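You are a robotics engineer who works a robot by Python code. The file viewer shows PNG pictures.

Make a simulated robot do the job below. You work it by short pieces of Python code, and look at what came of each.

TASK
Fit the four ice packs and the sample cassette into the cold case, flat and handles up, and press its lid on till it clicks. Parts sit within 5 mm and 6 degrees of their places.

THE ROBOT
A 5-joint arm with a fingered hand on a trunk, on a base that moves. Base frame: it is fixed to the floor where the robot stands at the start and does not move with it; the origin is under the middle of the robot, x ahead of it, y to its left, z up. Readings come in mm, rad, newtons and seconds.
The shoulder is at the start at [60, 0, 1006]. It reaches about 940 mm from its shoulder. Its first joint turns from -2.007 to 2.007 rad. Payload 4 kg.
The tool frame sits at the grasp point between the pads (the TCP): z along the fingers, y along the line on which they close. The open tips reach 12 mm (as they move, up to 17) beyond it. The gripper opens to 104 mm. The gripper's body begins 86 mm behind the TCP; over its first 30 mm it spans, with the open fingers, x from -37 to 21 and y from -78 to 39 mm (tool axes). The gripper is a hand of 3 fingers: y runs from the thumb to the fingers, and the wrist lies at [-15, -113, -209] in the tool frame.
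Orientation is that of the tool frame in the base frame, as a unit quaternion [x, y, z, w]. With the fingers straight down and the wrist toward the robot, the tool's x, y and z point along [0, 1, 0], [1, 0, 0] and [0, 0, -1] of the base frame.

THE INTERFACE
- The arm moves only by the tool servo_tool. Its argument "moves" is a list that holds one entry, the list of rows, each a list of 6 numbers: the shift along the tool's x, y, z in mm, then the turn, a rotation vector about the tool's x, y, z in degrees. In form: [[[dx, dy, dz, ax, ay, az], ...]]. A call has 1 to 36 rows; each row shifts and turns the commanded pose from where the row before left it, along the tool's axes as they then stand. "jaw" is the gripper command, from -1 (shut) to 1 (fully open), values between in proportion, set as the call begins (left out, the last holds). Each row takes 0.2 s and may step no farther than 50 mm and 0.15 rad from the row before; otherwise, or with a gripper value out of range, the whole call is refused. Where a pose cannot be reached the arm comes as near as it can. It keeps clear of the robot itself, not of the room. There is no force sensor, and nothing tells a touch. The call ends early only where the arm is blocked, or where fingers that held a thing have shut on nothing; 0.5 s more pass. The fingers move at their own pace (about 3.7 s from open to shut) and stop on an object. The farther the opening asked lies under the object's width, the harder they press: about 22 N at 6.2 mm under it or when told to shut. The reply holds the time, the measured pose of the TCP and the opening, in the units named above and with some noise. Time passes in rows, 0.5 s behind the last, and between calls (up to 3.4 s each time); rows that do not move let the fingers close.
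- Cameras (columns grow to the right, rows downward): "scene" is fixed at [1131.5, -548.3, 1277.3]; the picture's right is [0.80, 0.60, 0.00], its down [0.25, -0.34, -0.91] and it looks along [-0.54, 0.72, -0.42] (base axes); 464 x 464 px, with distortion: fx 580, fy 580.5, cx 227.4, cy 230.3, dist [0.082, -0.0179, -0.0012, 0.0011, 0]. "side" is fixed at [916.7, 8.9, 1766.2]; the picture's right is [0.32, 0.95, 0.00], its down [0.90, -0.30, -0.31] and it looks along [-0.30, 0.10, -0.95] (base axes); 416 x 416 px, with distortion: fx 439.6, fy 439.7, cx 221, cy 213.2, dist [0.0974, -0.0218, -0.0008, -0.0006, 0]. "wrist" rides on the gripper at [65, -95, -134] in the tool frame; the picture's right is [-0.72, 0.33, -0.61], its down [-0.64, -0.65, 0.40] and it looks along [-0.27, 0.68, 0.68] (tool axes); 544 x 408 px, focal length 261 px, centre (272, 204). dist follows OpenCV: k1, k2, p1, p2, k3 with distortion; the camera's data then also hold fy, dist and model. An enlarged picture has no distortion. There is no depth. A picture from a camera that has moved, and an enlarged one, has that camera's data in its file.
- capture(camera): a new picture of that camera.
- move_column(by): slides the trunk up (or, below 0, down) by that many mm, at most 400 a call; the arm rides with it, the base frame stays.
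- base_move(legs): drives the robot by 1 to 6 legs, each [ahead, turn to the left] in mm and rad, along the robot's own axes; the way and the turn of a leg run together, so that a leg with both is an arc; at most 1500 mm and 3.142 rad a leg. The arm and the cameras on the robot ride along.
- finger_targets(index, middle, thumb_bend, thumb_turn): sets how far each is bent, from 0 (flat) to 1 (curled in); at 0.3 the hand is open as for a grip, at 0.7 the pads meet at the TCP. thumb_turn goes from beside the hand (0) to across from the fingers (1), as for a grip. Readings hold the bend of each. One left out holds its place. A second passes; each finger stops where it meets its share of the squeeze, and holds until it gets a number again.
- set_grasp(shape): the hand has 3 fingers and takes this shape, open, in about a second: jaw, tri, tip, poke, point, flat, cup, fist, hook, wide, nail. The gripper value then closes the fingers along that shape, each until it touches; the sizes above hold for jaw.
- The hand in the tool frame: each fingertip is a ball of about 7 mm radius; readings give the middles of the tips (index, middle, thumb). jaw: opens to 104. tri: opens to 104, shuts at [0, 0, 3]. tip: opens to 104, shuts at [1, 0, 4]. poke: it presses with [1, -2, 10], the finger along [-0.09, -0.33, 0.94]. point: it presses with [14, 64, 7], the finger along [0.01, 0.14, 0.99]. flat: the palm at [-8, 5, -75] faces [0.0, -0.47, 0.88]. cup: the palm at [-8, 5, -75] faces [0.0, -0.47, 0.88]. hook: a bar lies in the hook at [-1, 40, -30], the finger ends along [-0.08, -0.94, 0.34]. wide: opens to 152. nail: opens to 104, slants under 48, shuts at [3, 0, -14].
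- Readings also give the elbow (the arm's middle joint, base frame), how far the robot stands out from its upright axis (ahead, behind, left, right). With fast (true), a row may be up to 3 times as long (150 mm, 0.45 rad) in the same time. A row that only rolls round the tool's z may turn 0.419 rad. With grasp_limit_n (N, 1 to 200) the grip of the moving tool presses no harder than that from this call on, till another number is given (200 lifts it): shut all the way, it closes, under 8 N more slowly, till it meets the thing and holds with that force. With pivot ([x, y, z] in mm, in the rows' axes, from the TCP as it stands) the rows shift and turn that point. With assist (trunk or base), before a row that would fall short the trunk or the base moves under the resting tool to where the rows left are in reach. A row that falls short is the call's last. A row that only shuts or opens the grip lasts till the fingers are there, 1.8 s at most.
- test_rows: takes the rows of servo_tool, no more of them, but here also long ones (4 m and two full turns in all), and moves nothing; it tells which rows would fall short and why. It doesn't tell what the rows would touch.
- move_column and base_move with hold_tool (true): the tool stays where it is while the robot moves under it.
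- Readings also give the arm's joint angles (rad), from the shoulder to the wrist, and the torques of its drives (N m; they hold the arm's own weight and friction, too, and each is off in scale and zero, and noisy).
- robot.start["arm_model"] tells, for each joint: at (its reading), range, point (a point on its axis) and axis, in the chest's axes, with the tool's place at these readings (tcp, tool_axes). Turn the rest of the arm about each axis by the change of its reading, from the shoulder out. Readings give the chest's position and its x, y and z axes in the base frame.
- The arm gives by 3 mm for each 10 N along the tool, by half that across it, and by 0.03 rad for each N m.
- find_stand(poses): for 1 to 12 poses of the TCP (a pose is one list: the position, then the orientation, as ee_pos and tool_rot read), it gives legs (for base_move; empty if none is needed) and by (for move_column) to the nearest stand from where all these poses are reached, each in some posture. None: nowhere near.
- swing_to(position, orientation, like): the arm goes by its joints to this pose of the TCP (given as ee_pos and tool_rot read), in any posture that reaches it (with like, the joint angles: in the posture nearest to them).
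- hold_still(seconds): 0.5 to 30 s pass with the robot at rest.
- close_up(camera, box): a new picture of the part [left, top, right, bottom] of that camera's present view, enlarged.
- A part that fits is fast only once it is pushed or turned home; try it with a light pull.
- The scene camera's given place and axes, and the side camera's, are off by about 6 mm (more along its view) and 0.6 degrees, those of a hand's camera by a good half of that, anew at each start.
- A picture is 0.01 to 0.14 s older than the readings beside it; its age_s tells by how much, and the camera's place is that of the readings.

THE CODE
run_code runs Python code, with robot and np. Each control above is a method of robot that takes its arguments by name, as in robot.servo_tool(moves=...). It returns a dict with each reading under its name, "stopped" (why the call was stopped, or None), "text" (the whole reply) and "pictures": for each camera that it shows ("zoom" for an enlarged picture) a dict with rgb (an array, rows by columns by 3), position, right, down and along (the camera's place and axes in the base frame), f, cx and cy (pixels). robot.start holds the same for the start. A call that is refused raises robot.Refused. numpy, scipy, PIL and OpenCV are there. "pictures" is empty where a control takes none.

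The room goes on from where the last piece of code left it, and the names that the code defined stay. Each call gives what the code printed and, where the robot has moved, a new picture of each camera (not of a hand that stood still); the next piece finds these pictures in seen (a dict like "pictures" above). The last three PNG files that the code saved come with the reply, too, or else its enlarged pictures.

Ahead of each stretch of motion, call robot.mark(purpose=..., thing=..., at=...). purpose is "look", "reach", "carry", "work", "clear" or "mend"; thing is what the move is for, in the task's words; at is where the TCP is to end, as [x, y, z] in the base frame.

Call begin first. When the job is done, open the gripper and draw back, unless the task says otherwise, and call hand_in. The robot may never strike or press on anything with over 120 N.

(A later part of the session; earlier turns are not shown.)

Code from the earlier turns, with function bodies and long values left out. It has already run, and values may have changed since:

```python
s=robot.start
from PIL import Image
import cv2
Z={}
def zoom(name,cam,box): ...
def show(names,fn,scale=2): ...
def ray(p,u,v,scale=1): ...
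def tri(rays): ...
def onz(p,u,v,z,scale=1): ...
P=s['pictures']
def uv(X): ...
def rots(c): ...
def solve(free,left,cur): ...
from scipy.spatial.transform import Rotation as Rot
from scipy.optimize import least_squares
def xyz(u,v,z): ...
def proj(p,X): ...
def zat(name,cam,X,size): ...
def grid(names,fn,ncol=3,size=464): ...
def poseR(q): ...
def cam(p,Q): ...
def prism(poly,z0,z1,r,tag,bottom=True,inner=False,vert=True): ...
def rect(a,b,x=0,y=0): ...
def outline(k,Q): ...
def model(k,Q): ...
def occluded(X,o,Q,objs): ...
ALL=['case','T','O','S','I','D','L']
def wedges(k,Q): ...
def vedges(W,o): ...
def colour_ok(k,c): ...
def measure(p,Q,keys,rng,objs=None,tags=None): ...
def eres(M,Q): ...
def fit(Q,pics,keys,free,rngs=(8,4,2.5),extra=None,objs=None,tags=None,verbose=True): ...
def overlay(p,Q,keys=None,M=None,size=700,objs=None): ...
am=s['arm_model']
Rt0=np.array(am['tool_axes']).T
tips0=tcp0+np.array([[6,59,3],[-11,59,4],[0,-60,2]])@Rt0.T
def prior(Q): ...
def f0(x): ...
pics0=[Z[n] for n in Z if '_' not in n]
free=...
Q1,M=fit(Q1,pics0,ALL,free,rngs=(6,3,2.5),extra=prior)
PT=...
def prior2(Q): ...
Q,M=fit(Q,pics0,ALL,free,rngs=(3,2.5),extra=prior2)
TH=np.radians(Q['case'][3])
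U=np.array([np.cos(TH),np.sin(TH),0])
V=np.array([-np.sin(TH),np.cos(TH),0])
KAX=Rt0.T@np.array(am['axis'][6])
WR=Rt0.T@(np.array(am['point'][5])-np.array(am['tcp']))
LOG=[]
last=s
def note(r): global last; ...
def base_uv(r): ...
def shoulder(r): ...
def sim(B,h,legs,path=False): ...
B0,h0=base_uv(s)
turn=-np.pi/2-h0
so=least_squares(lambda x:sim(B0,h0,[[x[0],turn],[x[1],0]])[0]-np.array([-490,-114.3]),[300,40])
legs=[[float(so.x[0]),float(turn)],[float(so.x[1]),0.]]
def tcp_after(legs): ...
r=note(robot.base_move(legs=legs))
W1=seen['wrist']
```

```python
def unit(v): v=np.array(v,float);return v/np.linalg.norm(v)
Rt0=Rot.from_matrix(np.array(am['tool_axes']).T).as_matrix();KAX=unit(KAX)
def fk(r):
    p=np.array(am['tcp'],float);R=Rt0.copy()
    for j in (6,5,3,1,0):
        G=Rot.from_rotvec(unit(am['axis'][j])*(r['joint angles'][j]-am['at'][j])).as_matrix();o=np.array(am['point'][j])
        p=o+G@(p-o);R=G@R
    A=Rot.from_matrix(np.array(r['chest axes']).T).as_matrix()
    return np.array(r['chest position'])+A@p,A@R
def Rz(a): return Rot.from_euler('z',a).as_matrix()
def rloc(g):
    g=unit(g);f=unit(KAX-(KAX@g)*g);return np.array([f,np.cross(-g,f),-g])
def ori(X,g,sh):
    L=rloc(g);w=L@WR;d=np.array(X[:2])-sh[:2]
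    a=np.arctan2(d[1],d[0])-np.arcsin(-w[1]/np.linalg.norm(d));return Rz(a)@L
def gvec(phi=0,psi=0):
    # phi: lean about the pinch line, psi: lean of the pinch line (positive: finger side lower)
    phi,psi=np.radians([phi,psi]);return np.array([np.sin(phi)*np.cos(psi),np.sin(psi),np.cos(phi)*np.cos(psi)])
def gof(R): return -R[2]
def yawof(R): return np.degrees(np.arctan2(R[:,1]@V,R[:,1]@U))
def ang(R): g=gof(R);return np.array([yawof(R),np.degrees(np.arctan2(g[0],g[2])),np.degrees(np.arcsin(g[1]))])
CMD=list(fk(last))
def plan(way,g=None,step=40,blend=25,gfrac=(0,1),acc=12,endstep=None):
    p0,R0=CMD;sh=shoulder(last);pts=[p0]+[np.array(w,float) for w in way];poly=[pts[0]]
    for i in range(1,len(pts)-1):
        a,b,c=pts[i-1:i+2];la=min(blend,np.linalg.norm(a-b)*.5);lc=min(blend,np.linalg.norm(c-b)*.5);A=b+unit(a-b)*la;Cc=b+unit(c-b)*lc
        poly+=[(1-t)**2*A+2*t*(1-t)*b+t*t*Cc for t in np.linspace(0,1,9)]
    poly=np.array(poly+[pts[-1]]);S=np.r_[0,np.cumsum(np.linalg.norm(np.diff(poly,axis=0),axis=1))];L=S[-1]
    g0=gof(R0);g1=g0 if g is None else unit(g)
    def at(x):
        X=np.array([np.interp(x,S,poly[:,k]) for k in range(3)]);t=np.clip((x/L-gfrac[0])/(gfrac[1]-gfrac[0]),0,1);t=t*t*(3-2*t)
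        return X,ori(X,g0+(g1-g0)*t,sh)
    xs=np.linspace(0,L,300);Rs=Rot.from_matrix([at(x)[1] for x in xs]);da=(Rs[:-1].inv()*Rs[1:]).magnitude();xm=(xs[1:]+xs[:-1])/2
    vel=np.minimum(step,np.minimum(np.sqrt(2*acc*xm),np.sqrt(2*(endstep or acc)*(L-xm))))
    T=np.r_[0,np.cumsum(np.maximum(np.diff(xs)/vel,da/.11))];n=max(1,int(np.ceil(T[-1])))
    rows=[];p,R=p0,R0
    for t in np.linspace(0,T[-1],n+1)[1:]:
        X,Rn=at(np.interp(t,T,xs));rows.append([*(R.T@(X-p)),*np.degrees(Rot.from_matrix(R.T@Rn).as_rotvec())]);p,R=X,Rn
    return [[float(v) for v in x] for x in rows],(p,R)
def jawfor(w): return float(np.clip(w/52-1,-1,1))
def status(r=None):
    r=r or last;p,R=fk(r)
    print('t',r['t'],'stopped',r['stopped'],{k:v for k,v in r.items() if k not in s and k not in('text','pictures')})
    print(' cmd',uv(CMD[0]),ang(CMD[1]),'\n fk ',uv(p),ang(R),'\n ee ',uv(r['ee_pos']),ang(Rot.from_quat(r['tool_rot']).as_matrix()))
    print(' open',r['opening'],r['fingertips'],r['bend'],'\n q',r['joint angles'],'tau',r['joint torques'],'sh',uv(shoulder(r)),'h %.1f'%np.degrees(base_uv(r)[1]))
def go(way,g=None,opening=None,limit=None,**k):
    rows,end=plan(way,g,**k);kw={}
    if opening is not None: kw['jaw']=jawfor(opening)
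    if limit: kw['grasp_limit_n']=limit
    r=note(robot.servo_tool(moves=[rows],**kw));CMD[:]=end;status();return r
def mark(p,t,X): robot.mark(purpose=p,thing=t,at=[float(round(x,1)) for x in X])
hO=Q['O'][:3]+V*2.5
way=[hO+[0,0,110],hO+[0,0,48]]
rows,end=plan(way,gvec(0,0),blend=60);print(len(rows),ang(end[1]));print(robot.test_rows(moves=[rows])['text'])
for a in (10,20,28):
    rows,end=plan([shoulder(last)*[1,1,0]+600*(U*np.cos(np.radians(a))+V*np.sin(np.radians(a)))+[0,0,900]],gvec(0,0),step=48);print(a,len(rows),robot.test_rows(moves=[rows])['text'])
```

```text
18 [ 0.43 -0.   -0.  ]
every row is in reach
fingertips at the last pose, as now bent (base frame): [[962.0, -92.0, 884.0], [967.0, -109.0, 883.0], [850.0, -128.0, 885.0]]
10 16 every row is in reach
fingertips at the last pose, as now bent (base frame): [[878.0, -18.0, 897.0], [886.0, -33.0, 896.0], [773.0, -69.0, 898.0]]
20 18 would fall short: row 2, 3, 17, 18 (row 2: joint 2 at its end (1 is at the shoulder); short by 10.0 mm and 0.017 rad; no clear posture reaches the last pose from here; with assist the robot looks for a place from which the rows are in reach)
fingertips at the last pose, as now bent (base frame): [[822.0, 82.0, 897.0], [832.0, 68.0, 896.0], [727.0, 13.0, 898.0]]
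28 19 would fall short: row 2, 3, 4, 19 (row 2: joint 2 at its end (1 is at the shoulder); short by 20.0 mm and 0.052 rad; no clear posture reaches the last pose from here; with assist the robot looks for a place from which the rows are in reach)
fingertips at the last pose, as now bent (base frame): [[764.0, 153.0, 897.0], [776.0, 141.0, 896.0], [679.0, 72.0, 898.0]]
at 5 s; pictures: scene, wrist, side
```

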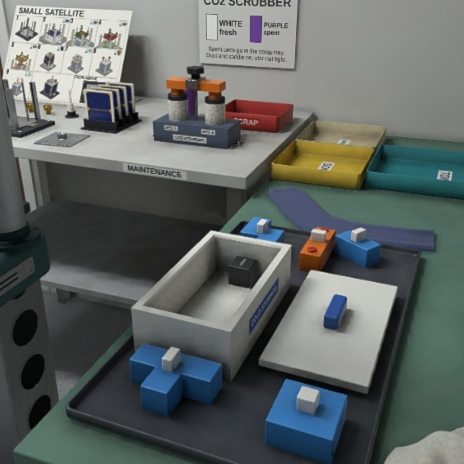

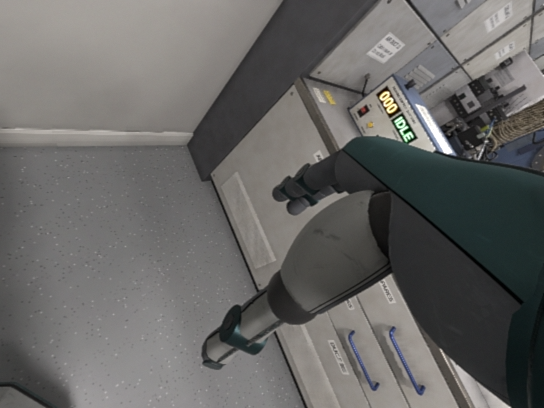

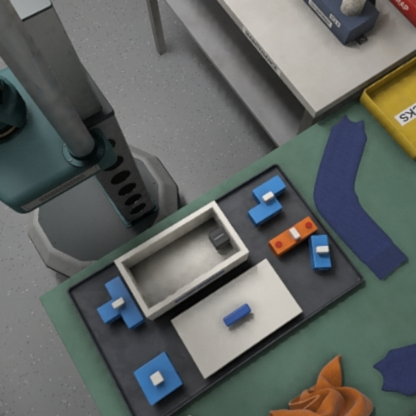

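```python
mark('reach','square ice pack',way[-1])
r=go(way,gvec(0,0),opening=36,blend=60)
def zc(name,c,X,size):
    z=zat(name,c,X,size);return z
def wz(name,box=None):
    z=(robot.close_up(camera='wrist',box=box)['pictures']['zoom'] if box else robot.capture(camera='wrist')['pictures']['wrist']);z['cam']='wrist';z['r']=LOG[-1];Z[name]=z;return z
p,R=fk(last)
zc('h1_s','side',p,70);zc('h1_c','scene',p+[0,0,10],130);wz('h1_w');wz('h1_wz',[130,150,370,330])
print({k:v for k,v in Z['h1_w'].items() if k not in('rgb','r')})
def drawtips(im,z,Q,r=None):
    r=r or last;p,R=fk(r);q=cam(z,Q);sc=im.shape[1]/z['rgb'].shape[1]
    for t in r['fingertips']:
        X=p+R@t;x=proj(q,X)[0]*sc;rad=7*q['f']/((X-q['position'])@q['along'])*sc
        cv2.circle(im,(int(x[0]*16),int(x[1]*16)),int(rad*16),(255,255,0),1,cv2.LINE_AA,4)
    return im
grid([drawtips(overlay(Z[n],Q),Z[n],Q) for n in('h1_s','h1_c')],'a.png',2,700)
Image.fromarray(drawtips(overlay(Z['h1_w'],Q,size=1088),Z['h1_w'],Q)).save('b.png')
```

```text
t 8.8 stopped None {"joints allow a turn about the tool's z of": [0.0, 0.0]}
 cmd [ 172.09 -159.23  887.07] [ 0.43 -0.   -0.  ] 
 fk  [ 171.41 -158.08  886.87] [ 0.28 -0.17 -0.05] 
 ee  [ 171.56 -156.92  886.4 ] [ 0.33 -0.16 -0.02]
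 open 36.2 [[5.6, 25.0, 3.6], [-10.8, 25.7, 4.2], [-0.7, -25.6, 3.6]] [0.56, 0.56, 0.55, 1.0] 
 q [-1.56, 0.604, 0.0, 1.566, 0.0, 0.325, 0.005] tau [-0.01, -14.16, 1.06, -6.49, 0.0, -0.52, 0.16] sh [-479.38 -179.03 1006.9 ] h -88.9
{'position': array([ 797.7,  -73. , 1020.1]), 'right': array([ 0.5 , -0.62,  0.61]), 'down': array([-0.47, -0.78, -0.41]), 'along': array([ 0.73, -0.08, -0.68]), 'f': 260.7, 'cx': 272.0, 'cy': 204.0, 'age_s': 0.015, 'cam': 'wrist'}
at 9 s; pictures: scene, wrist, side, a.png, b.png
```

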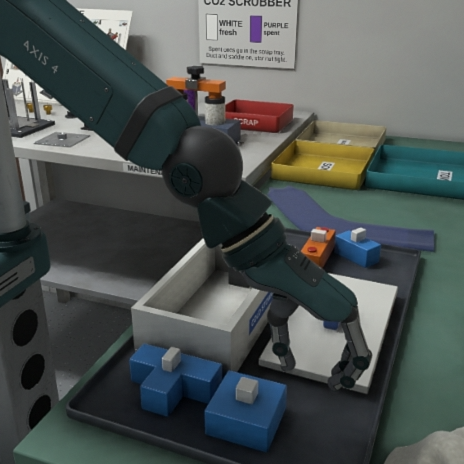

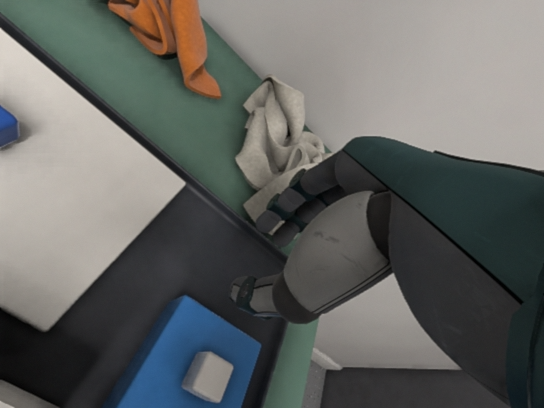

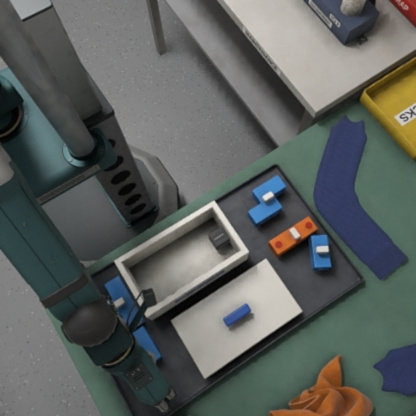

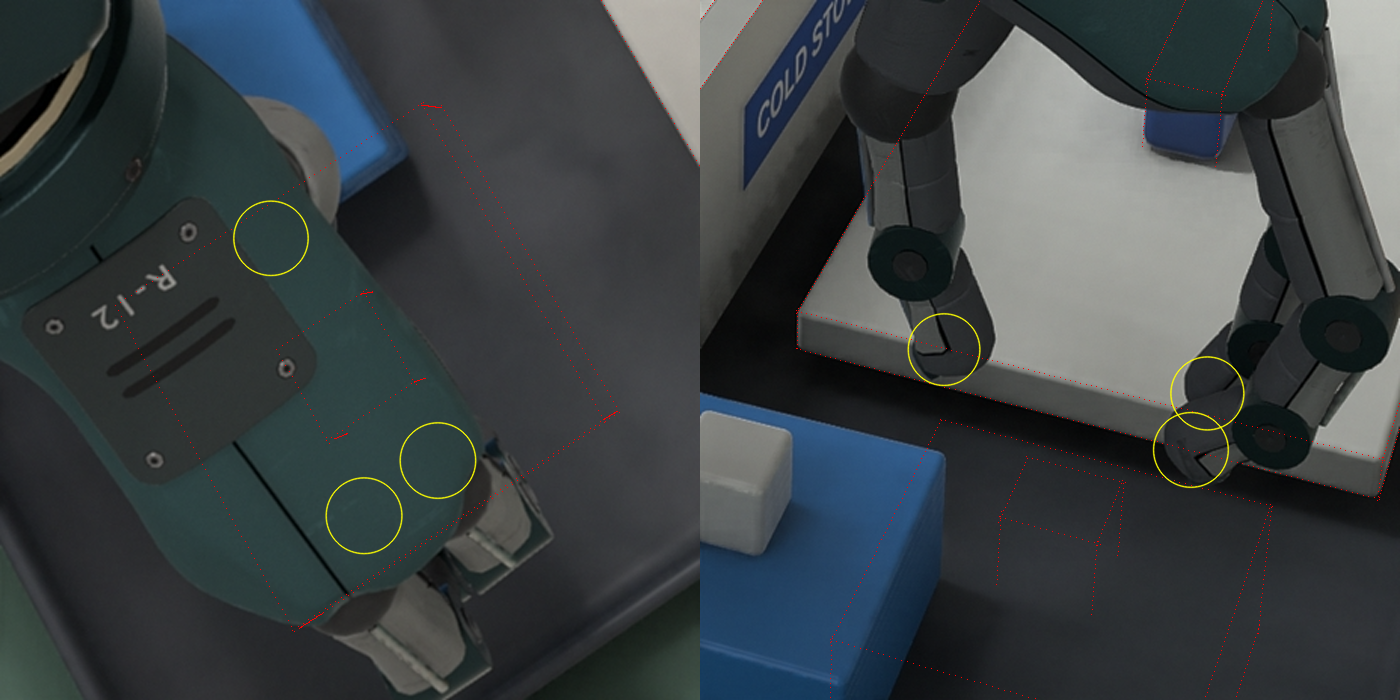

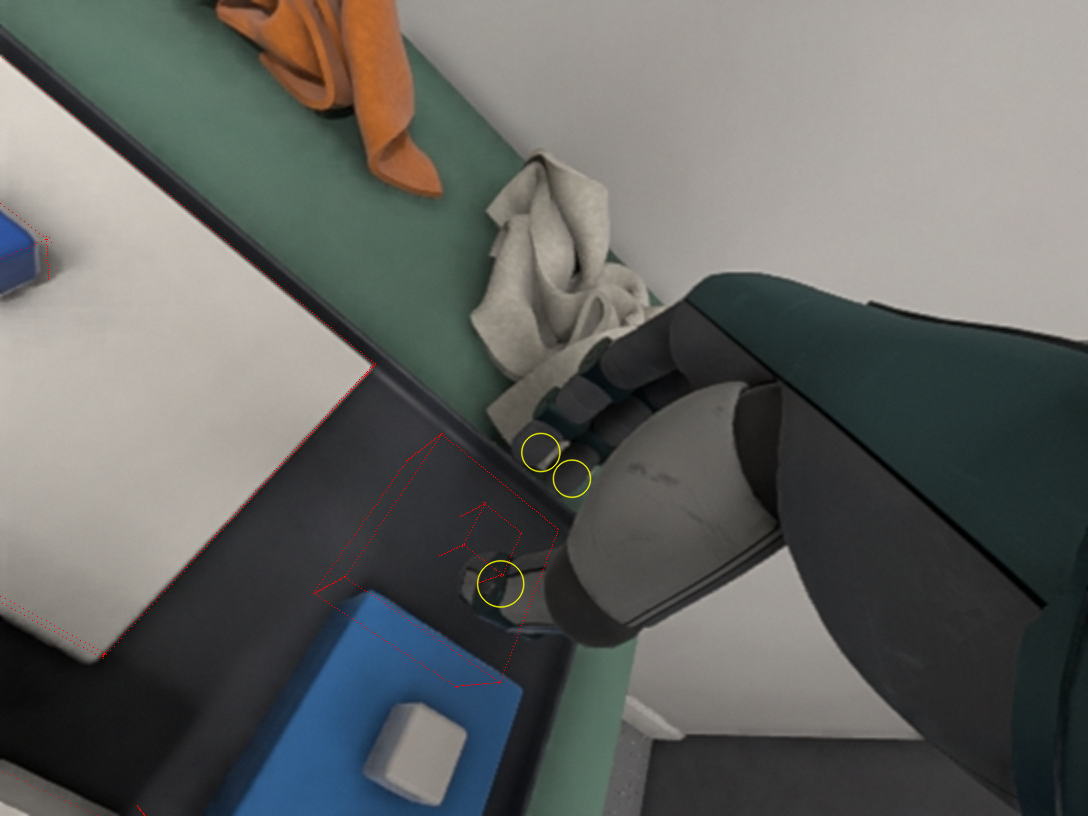

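```python
X=onz(cam(P['scene'],Q),247,384,Q['O'][2]+18.2);print(uv(X))
Q['O'][:2]=X[:2]
zc('n_c','scene',Q['O'][:3],120);zc('n_s','side',Q['O'][:3],70);zc('n_cT','scene',Q['T'][:3],110)
Q2,M=fit(Q,[Z['n_c'],Z['n_s']],['O'],{'O':[0,1,3]},rngs=(16,8,4,2.5));print(uv(Q2['O'][:3]),Q2['O'][3]-Q['case'][3])
for k in 'TSIDL':
    pp=[zc('t1','side',Q[k][:3],70 if k!='L' else 150),zc('t2','scene',Q[k][:3],110 if k!='L' else 170)]
    Q3,M=fit(Q2,pp,[k],{k:[0,1,3]},rngs=(6,2.5),verbose=False);print(k,Q3[k]-Q2[k])
grid([overlay(Z[n],Q2) for n in('n_c','n_s')],'a.png',2,700)
Image.fromarray(drawtips(overlay(Z['h1_w'],Q2,size=1088),Z['h1_w'],Q)).save('b.png')
Image.fromarray(drawtips(overlay(Z['h1_wz'],Q2,size=1088),Z['h1_wz'],Q)).save('c.png')
```

```text
[ 107.32 -173.01  857.27]
n 255 median px 0.11
[ 107.23 -172.6   839.07] 1.5049869263988356
T [ 0.06 -0.07  0.    0.01  0.    0.  ]
S [ 0.05 -0.03  0.   -0.05  0.    0.  ]
I [-0.02 -0.01  0.    0.01  0.    0.  ]
D [-0.03 -0.05  0.    0.03  0.    0.  ]
L [-0.01 -0.01  0.   -0.    0.    0.  ]
at 9 s; pictures: a.png, b.png, c.png
```

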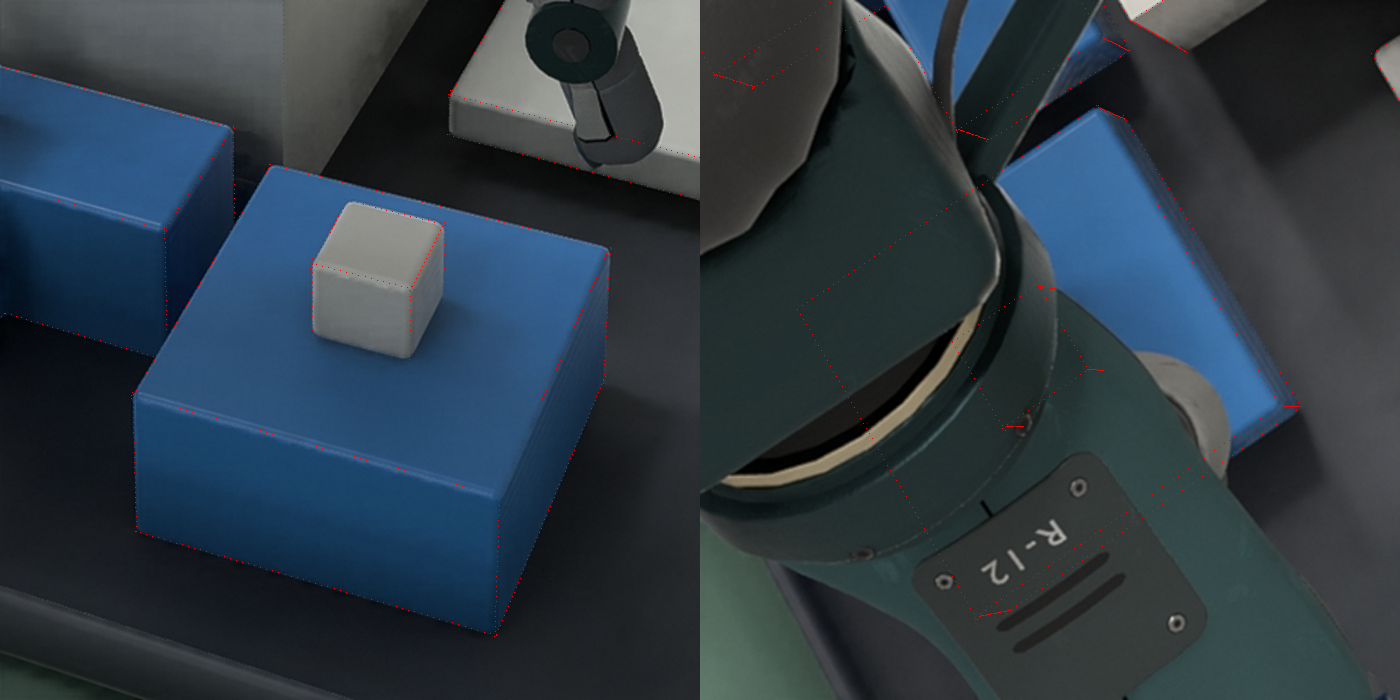

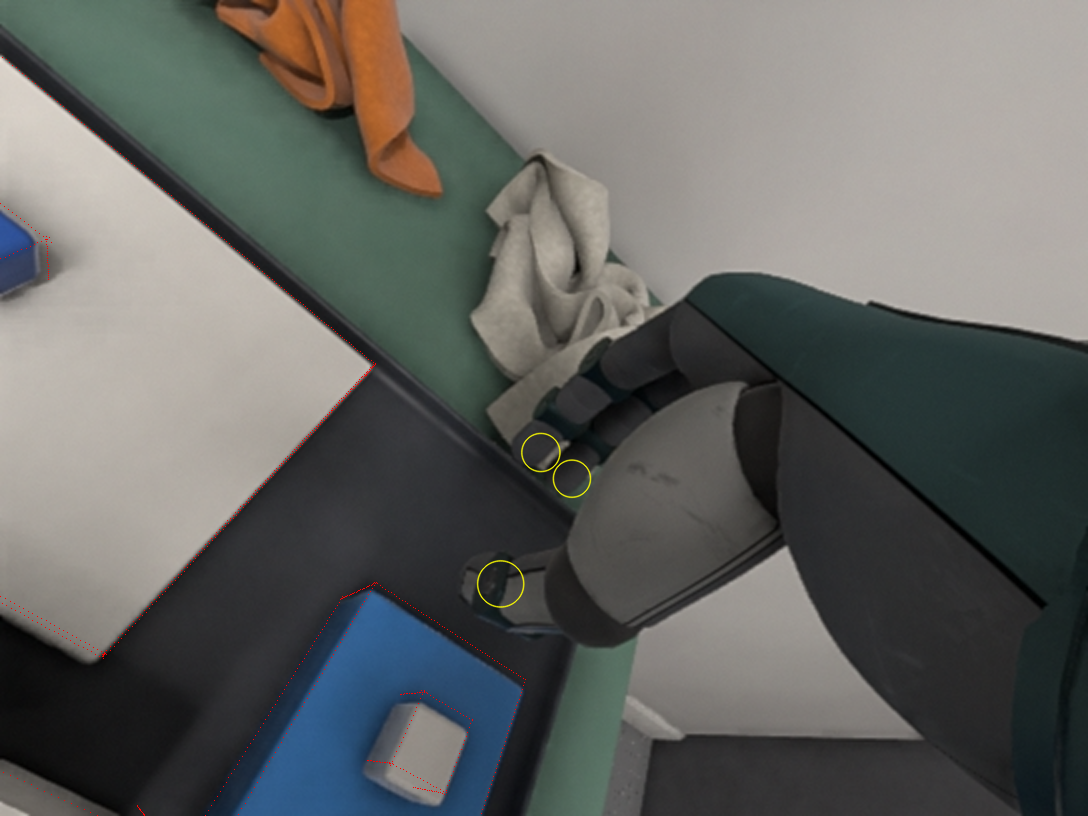

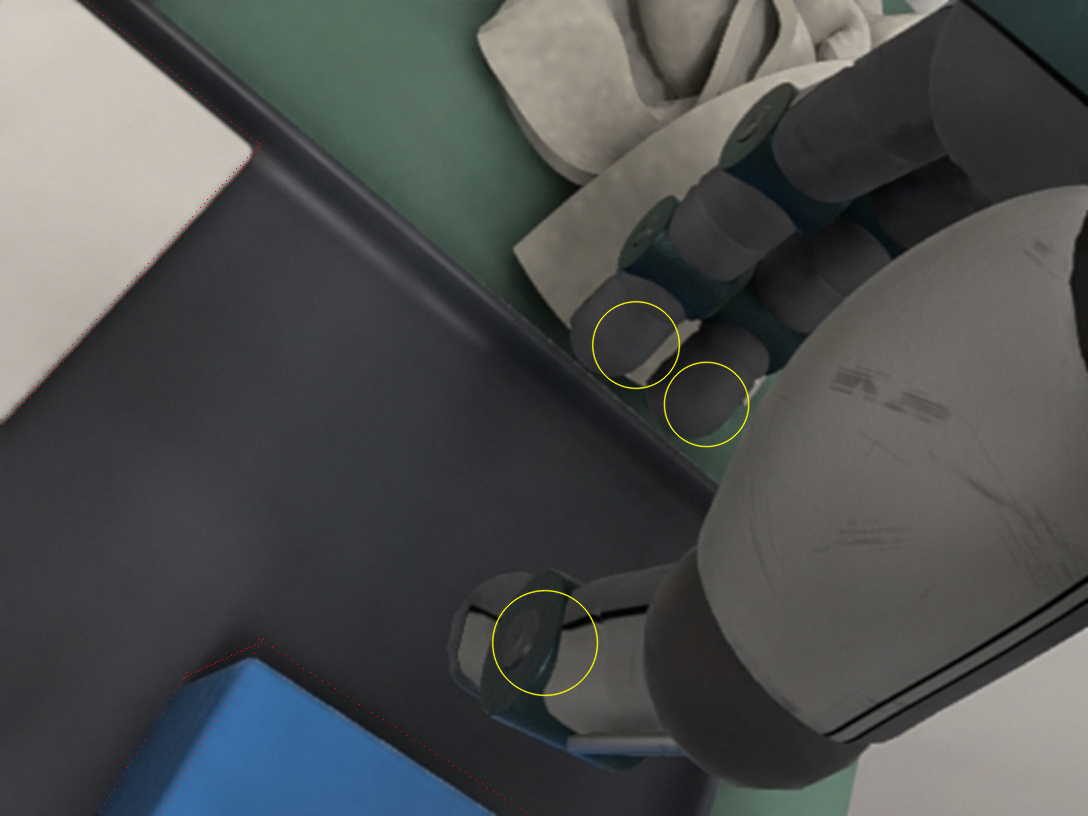

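```python
Q=Q2
def bright(im,g=.55): return (255*(im/255.)**g).astype(np.uint8)
def save(z,fn,sc=2,g=1): Image.fromarray(bright(cv2.resize(z['rgb'],None,fx=sc,fy=sc,interpolation=cv2.INTER_CUBIC),g)).save(fn)
p,R=fk(last)
save(zc('h1_c2','scene',p+R@[0,10,-12],112),'a.png',2,.55)
save(wz('h1_wz2',[190,190,370,325]),'b.png',2,.55)
zc('h1_c3','scene',p+R@[-5,-15,-125],90)
grid([bright(Z['h1_s']['rgb']),bright(Z['h1_c3']['rgb'])],'c.png',2,832)
```

```text
at 9 s; pictures: a.png, b.png, c.png
```

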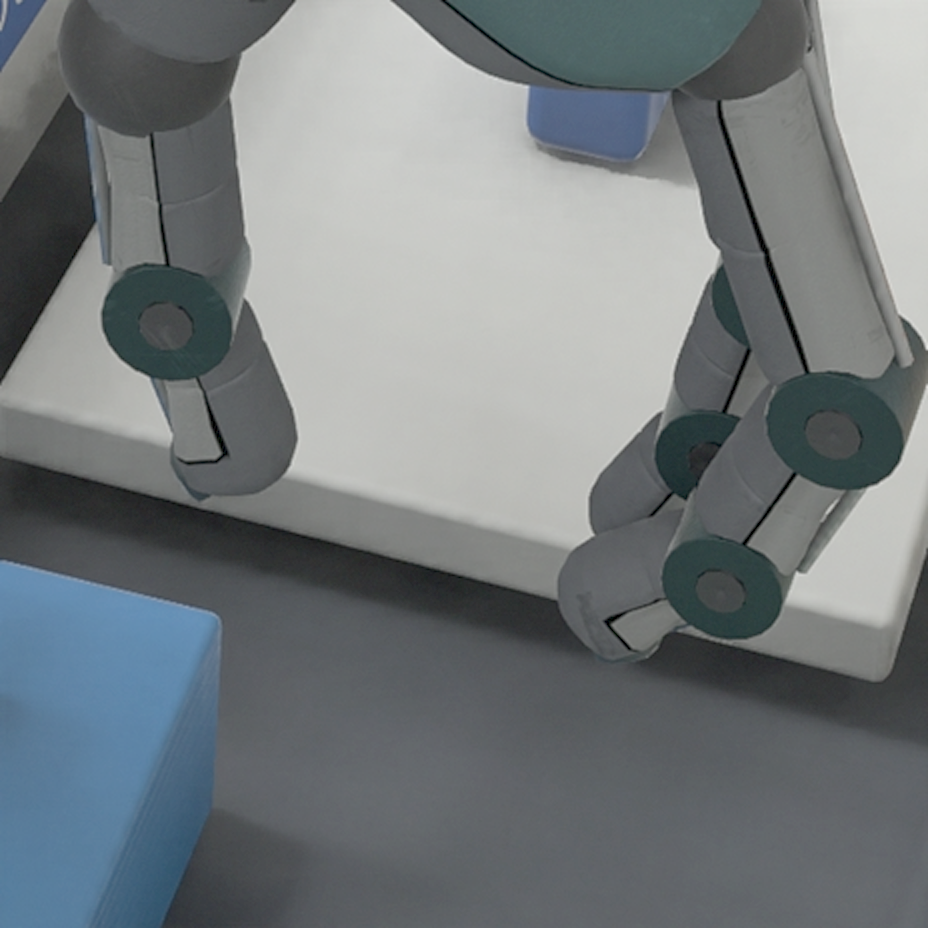

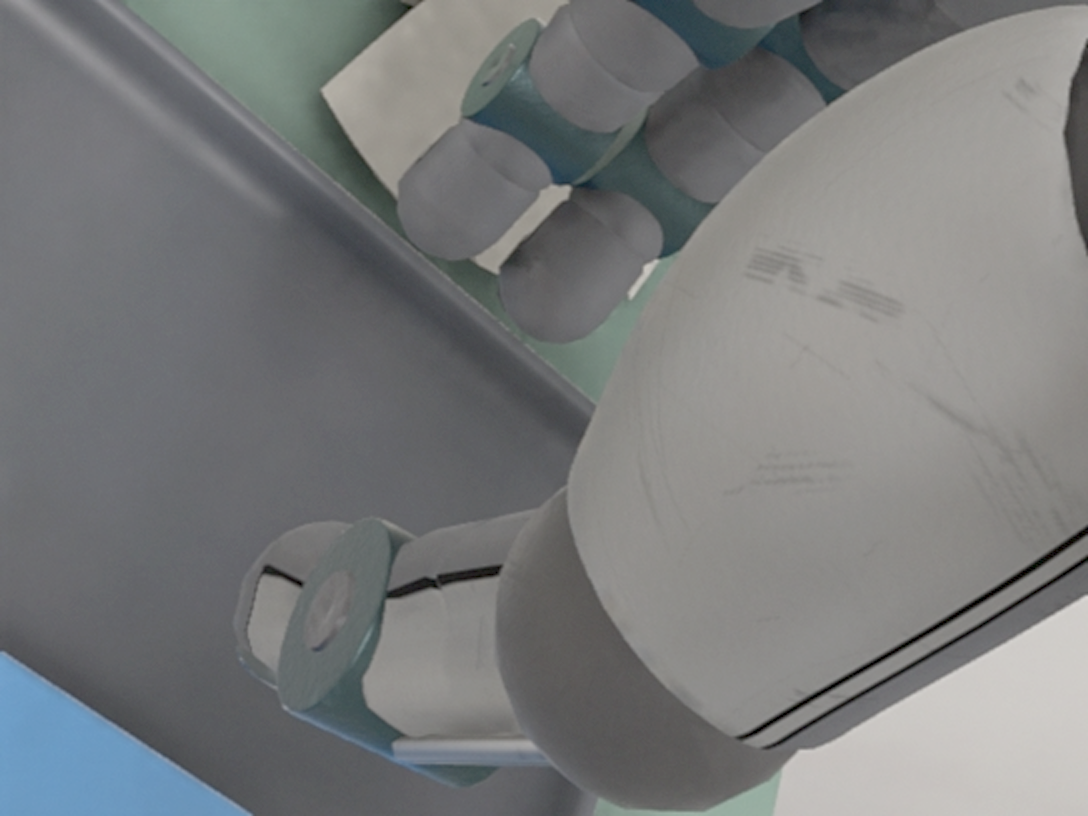

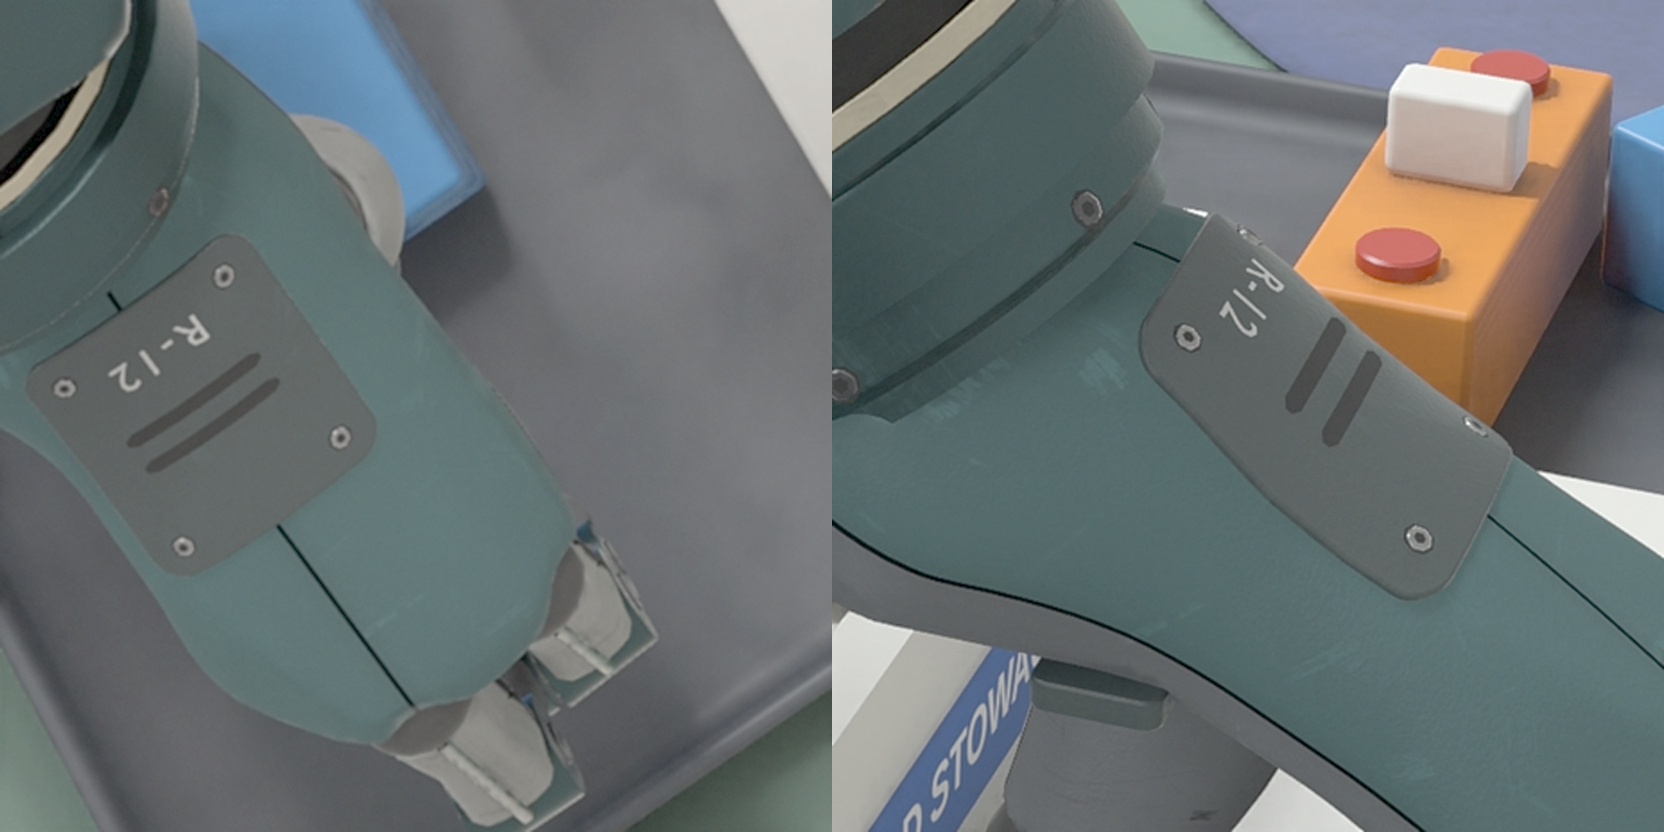

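```python
def mount(pic,r):
    R=Rot.from_quat(r['tool_rot']).as_matrix();return R.T@(pic['position']-np.array(r['ee_pos'])),R.T@np.c_[pic['right'],pic['down'],pic['along']]
ms=[mount(P['wrist'],s),mount(W1,LOG[0]),mount(Z['h1_w'],LOG[1])];print([m[0] for m in ms])
Mp=np.mean([m[0] for m in ms],0);MR=Rot.from_matrix([m[1] for m in ms]).mean().as_matrix()
def usefk(z,r):
    p,R=fk(r);z['position']=p+R@Mp;z['right'],z['down'],z['along']=(R@MR).T;z['cam']='wrist';return z
def wz(name,box=None):
    z=(robot.close_up(camera='wrist',box=box)['pictures']['zoom'] if box else robot.capture(camera='wrist')['pictures']['wrist']);Z[name]=usefk(z,last);return z
for n in('h1_w','h1_wz','h1_wz2'): usefk(Z[n],last)
wz('h1_wa',[90,270,274,408]);wz('h1_wb',[0,10,200,160]);wz('h1_wc',[0,160,240,340]);wz('h1_wd',[0,288,160,408])
W0=usefk(dict(P['wrist']),s)
r1=LOG[1]
SC=[(Z['h1_s'],r1,0,(64/2,387/2)),(Z['h1_s'],r1,1,(224/2,275/2)),(Z['h1_s'],r1,2,(183/2,546/2)),(Z['h1_s'],r1,3,(340/2,437/2))]+\
   [(Z['h1_c3'],r1,i,np.array(o)/1.7931) for i,o in enumerate([(355,337),(417,235),(587,538),(643,426)])]+\
   [(Z['s_hand'],s,2,(189,53.5)),(Z['s_hand'],s,3,(223,15.5)),(Z['c_hand'],s,0,(150.5,41.5)),(Z['c_hand'],s,2,(208,83))]
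TP=[(Z['s_hand'],s,1,(585/2,572/2),2),(Z['s_hand'],s,2,(214/2,288/2),3),(Z['c_hand'],s,1,(696/2,683/2),2),(Z['c_hand'],s,2,(213/2,660/2),3),
    (Z['h1_c2'],r1,2,(118,218),2.5),(Z['h1_c2'],r1,1,(307.5,299),1.5),(Z['h1_c2'],r1,0,(322.5,254),3),(Z['h1_wz2'],r1,0,(226.5,102.5),1.5),(Z['h1_wz2'],r1,1,(278,143.5),1.5),(Z['h1_wz2'],r1,2,(155,302),6)]
p,R=fk(r1)
Q['scr']=np.concatenate([R.T@(tri([ray(cam(SC[i][0],Q),*SC[i][3]),ray(cam(SC[i+4][0],Q),*SC[i+4][3])])[0]-p) for i in range(4)]);Q['e0']=np.zeros(3)
FKC={}
def fkc(r):
    if id(r) not in FKC: FKC[id(r)]=fk(r)
    return FKC[id(r)]
def prior3(Q):
    o=[prior(Q),Q['wrist']/np.array([3,3,4,.3,.3,.3]),Q['e0']/1.5]
    for z,r,i,x in SC:
        p,R=fkc(r);o.append((proj(cam(z,Q),p+(Q['e0'] if r is s else 0)+R@Q['scr'][3*i:3*i+3])[0]-x)/.7)
    for z,r,i,x,sg in TP:
        p,R=fkc(r);o.append((proj(cam(z,Q),p+(Q['e0'] if r is s else 0)+R@r['fingertips'][i])[0]-x)/sg)
    return np.concatenate(o)
wp=[Z[n] for n in('h1_wa','h1_wb','h1_wc','h1_wd')]
Qa,M=fit(Q,wp,['O','L'],{'wrist':range(6)},rngs=(16,8,4),extra=lambda Q:Q['wrist']/np.array([3,3,4,.3,.3,.3]));print(Qa['wrist'])
pics1=[z for n,z in Z.items() if '_' not in n and n[0] in 'sc' and n not in('sO','cO','cT','sT','cC1','cL0','cL1')]+[Z['n_c']]
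free1=dict(free,wrist=range(6),scr=range(12),e0=range(3))
Qb,M=fit(Qa,pics1+wp,ALL,free1,rngs=(3,2.5),extra=prior3)
for k,v in Qb.items(): print(k,v)
print(prior3(Qb))
for n,(a,b) in dict(DIP=(721,590),PIP=(833,434),IP=(166,326),MCPt=(150,50)).items():
    o,d=ray(cam(Z['h1_c2'],Qb),a,b,2);o=R.T@(o-p);d=R.T@d;x={'DIP':-20,'PIP':-22,'IP':-10,'MCPt':0}[n];print(n,o+d*(x-o[0])/d[0])
for n,(a,b,x) in dict(DIPi=(499,67,15),IP=(329,609,9)).items():
    o,d=ray(cam(Z['h1_wz2'],Qb),a,b,2);o=R.T@(o-p);d=R.T@d;print(n,o+d*(x-o[0])/d[0],o+d*(x+3-o[0])/d[0])
Image.fromarray(drawtips(overlay(W0,Qb,size=1088),W0,Qb,s)).save('a.png')
Image.fromarray(drawtips(bright(overlay(Z['h1_wz2'],Qb,size=1088)),Z['h1_wz2'],Qb)).save('b.png')
Image.fromarray(drawtips(bright(overlay(Z['h1_c2'],Qb,size=928)),Z['h1_c2'],Qb)).save('c.png')
```

```text
[array([  67.23,  -94.9 , -134.59]), array([  65.71,  -95.77, -133.1 ]), array([  65.1 ,  -94.93, -133.55])]
n 531 median px 0.13
[ 0.06 -1.05  4.19  0.15 -0.08 -0.3 ]
n 5209 median px 0.10
side [-3.26 -0.12 -0.01 -0.03  0.1   0.14]
scene [-6.51  2.51 -3.69 -0.26 -0.05  0.2 ]
wrist [ 2.94  1.61  3.59  0.02  0.03 -0.13]
case [700.89  -5.46 880.5   14.14   0.     0.  ]
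cdim [ 66.84 120.9   56.43 110.77  74.    27.76]
pdim [36.09  0.85 33.45]
hdim [12.05  6.53 10.03 18.19]
ldim [ 66.79 120.73  11.53  29.57   9.77  21.8 ]
T [ 745.97 -155.88  840.12   14.14    0.      0.  ]
O [ 847.1  -146.63  840.11   15.6     0.      0.  ]
S [627.02 213.72 840.12  14.2    0.     0.  ]
I [724.13 238.15 840.12  14.18   0.     0.  ]
D [775.79 280.7  840.12 -15.87   0.     0.  ]
L [845.31  65.32 826.13  14.16   0.     0.  ]
Th [0.22]
scr [ -21.39  -24.01 -134.33    3.38  -24.66 -133.9   -21.24    0.88 -116.33    3.47    0.52 -116.25]
e0 [ 0.03 -1.22  0.38]
[-0.81 -0.03 -0.   -0.06  0.24  0.36 -1.63  0.63 -0.53 -0.64 -0.13  0.49 -0.37  0.09 -0.11  0.1   0.98  0.54  0.9   0.08  0.11 -0.42  0.02 -0.81  0.25  0.26
  0.25 -0.08 -0.08  0.25  0.32  0.04 -0.08 -0.1   0.01  0.08  0.01 -0.4  -0.32 -0.03 -0.2   0.59  0.66 -0.01  0.49 -0.35 -0.07 -0.43  0.11  0.46 -1.77  0.53
 -0.57 -0.16 -0.85 -0.19 -0.45  0.18  1.91  0.29 -0.12 -0.82  0.57  1.1   0.3  -1.25 -0.08  1.31  0.31]
DIP [-20.    39.45  -8.47]
PIP [-22.    50.5  -36.21]
IP [-10.   -32.97 -19.63]
MCPt [  0.   -39.35 -52.79]
DIPi [ 15.    31.07 -12.41] [ 18.    23.15 -20.08]
IP [  9.   -36.27 -18.16] [ 12.   -39.48 -24.64]
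at 9 s; pictures: a.png, b.png, c.png
```

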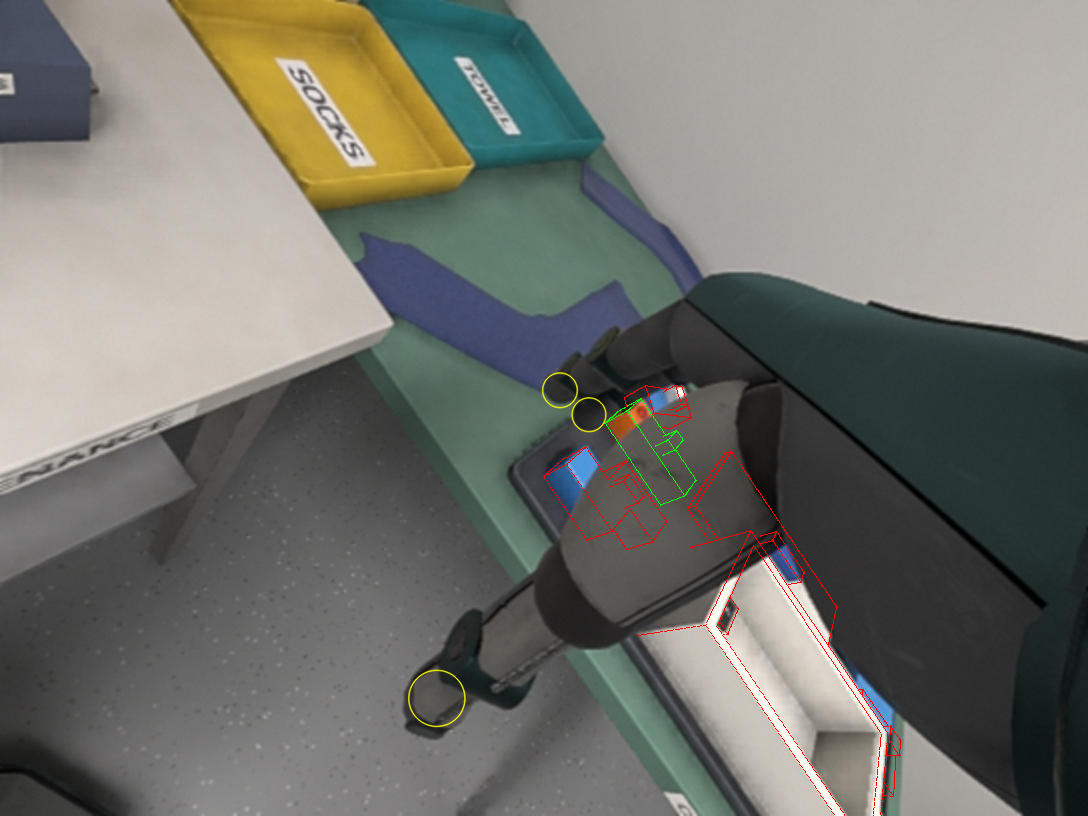

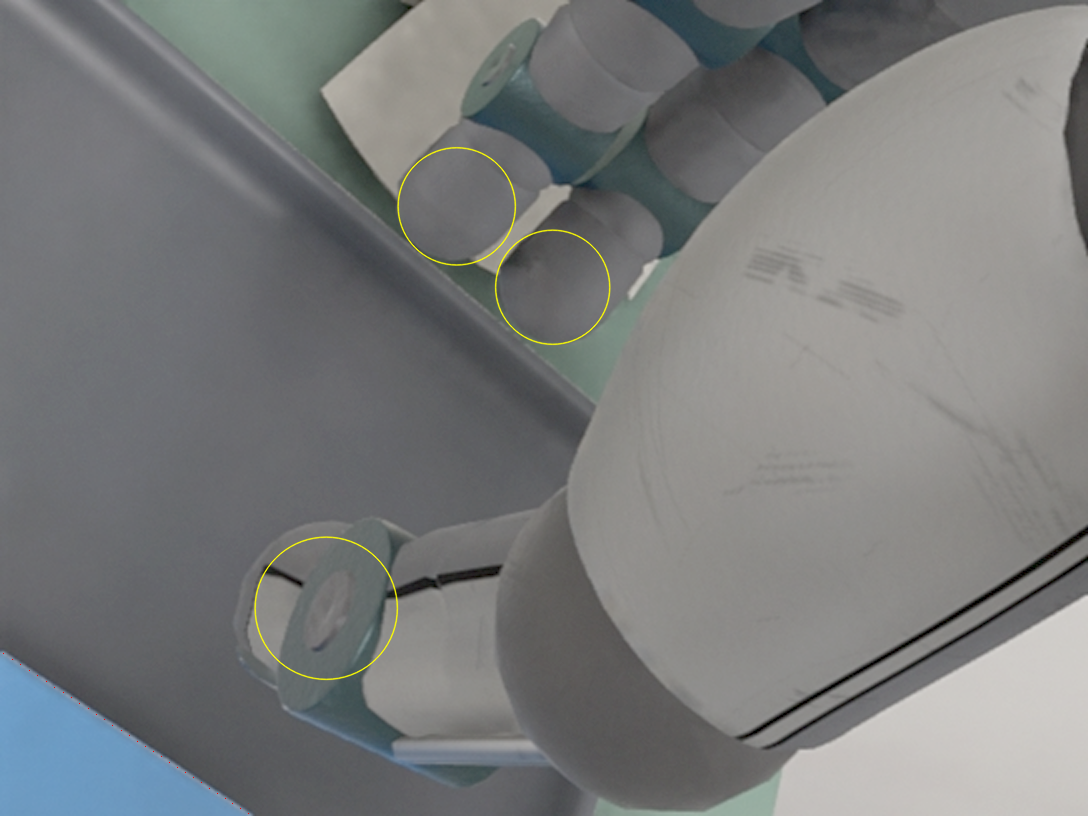

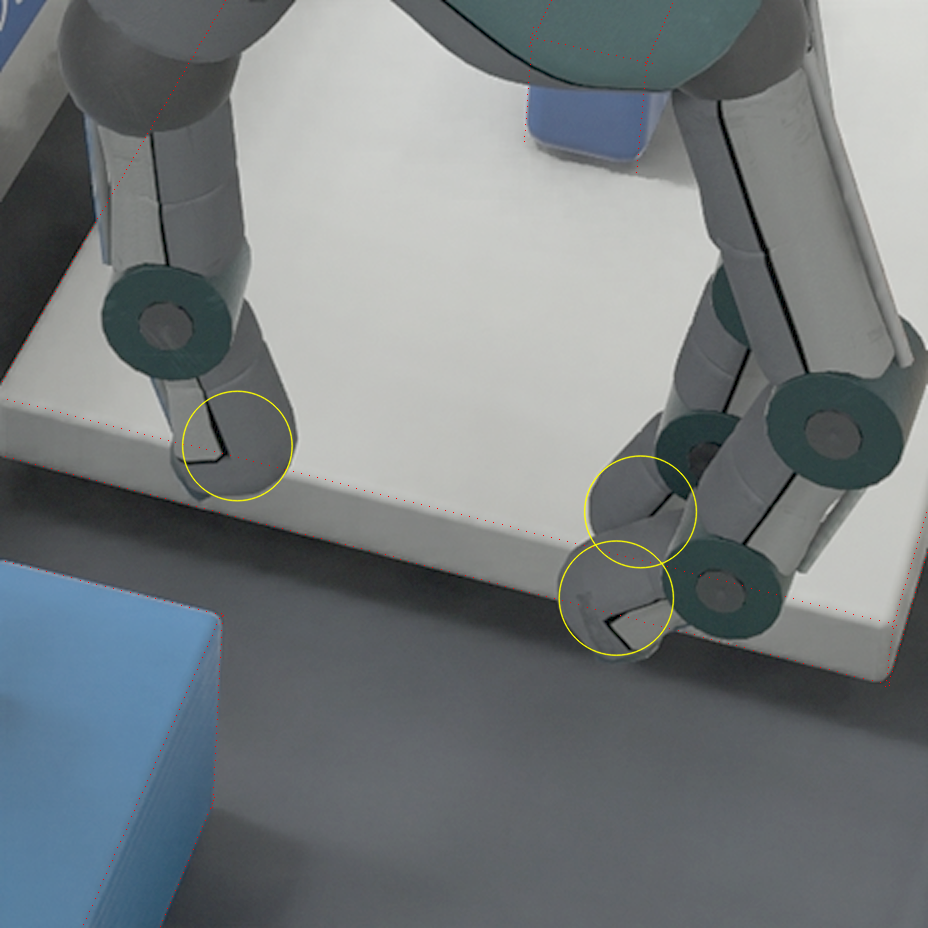

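```python
Q=Qb
TH=np.radians(Q['case'][3]); U=np.array([np.cos(TH),np.sin(TH),0]); V=np.array([-np.sin(TH),np.cos(TH),0]); CC=np.r_[Q['case'][:2],0]
EZ=np.array([0,0,1.])
def grasp(k,line,psi,hz=11.3,xo=-2.0,sh=None,Qq=None):
    Qq=Qq or Q;sh=shoulder(last) if sh is None else sh;c=Qq[k][:3]+EZ*hz;want=Qq[k][3]-Q['case'][3]+line
    def po(phi):
        X=c.copy()
        for _ in range(3): R=ori(X,gvec(phi,psi),sh);X=c-R@[xo,0,3.8]
        return X,R
    def err(x):
        R=po(x[0])[1];return [(yawof(R)-want+180)%360-180]
    phi=least_squares(err,[0.],diff_step=1e-4).x[0];X,R=po(phi);return X,gvec(phi,psi),R
X,g,R=grasp('O',0,3);print(uv(X),ang(R))
mark('reach','square ice pack',X)
r=go([np.r_[X[:2],CMD[0][2]],X],g,blend=16,step=22,acc=8,endstep=4,gfrac=(0,.7))
def look(k,size=120,fn='a.png',wbox=[100,140,380,350],doside=True):
    p,R=fk(last);ps=[zc('lc','scene',Q[k][:3]+[0,0,3],size),zc('ls','side',Q[k][:3],70),wz('lw',wbox)]
    return ps
def sheet(ps,Qq,fn='a.png',size=620,keys=None):
    ims=[drawtips(bright(overlay(z,Qq,keys,size=size),.75),z,Qq) for z in ps]
    ims=[np.pad(i,((0,size-i.shape[0]),(0,0),(0,0))) for i in ims];Image.fromarray(np.hstack(ims)).save(fn)
ps=look('O');Q2,M=fit(Q,ps[:2],['O'],{'O':[0,1,3]},rngs=(6,2.5));print(Q2['O']-Q['O'])
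Q3,M=fit(Q,ps[2:],['O'],{'O':[0,1,3]},rngs=(8,4,2.5));print(Q3['O']-Q['O'])
p,R=fk(last);print('handle in tool',R.T@(Q2['O'][:3]+EZ*11.3-p))
sheet(ps,Q2)
```

```text
[ 107.44 -170.51  855.15] [1.45 1.45 3.  ]
t 11.1 stopped None {"joints allow a turn about the tool's z of": [0.0, 0.0]}
 cmd [ 107.44 -170.51  855.15] [1.45 1.45 3.  ] 
 fk  [ 109.1  -170.79  856.61] [1.38 1.42 2.91] 
 ee  [ 108.18 -169.92  855.  ] [1.44 1.39 2.97]
 open 36.2 [[5.6, 25.0, 3.6], [-10.8, 25.7, 4.2], [-0.7, -25.6, 3.6]] [0.56, 0.56, 0.55, 1.0] 
 q [-1.536, 0.511, 0.0, 1.805, 0.0, 0.23, -0.044] tau [0.0, -12.36, 1.03, -6.02, 0.05, -0.47, 0.15] sh [-477.66 -177.73 1006.9 ] h -88.6
n 213 median px 0.08
[ 0.05 -0.01  0.    0.02  0.    0.  ]
n 100 median px 0.13
[0.85 0.92 0.   0.08 0.   0.  ]
handle in tool [-1.67 -1.54  5.33]
at 11 s; pictures: scene, wrist, side, a.png
```

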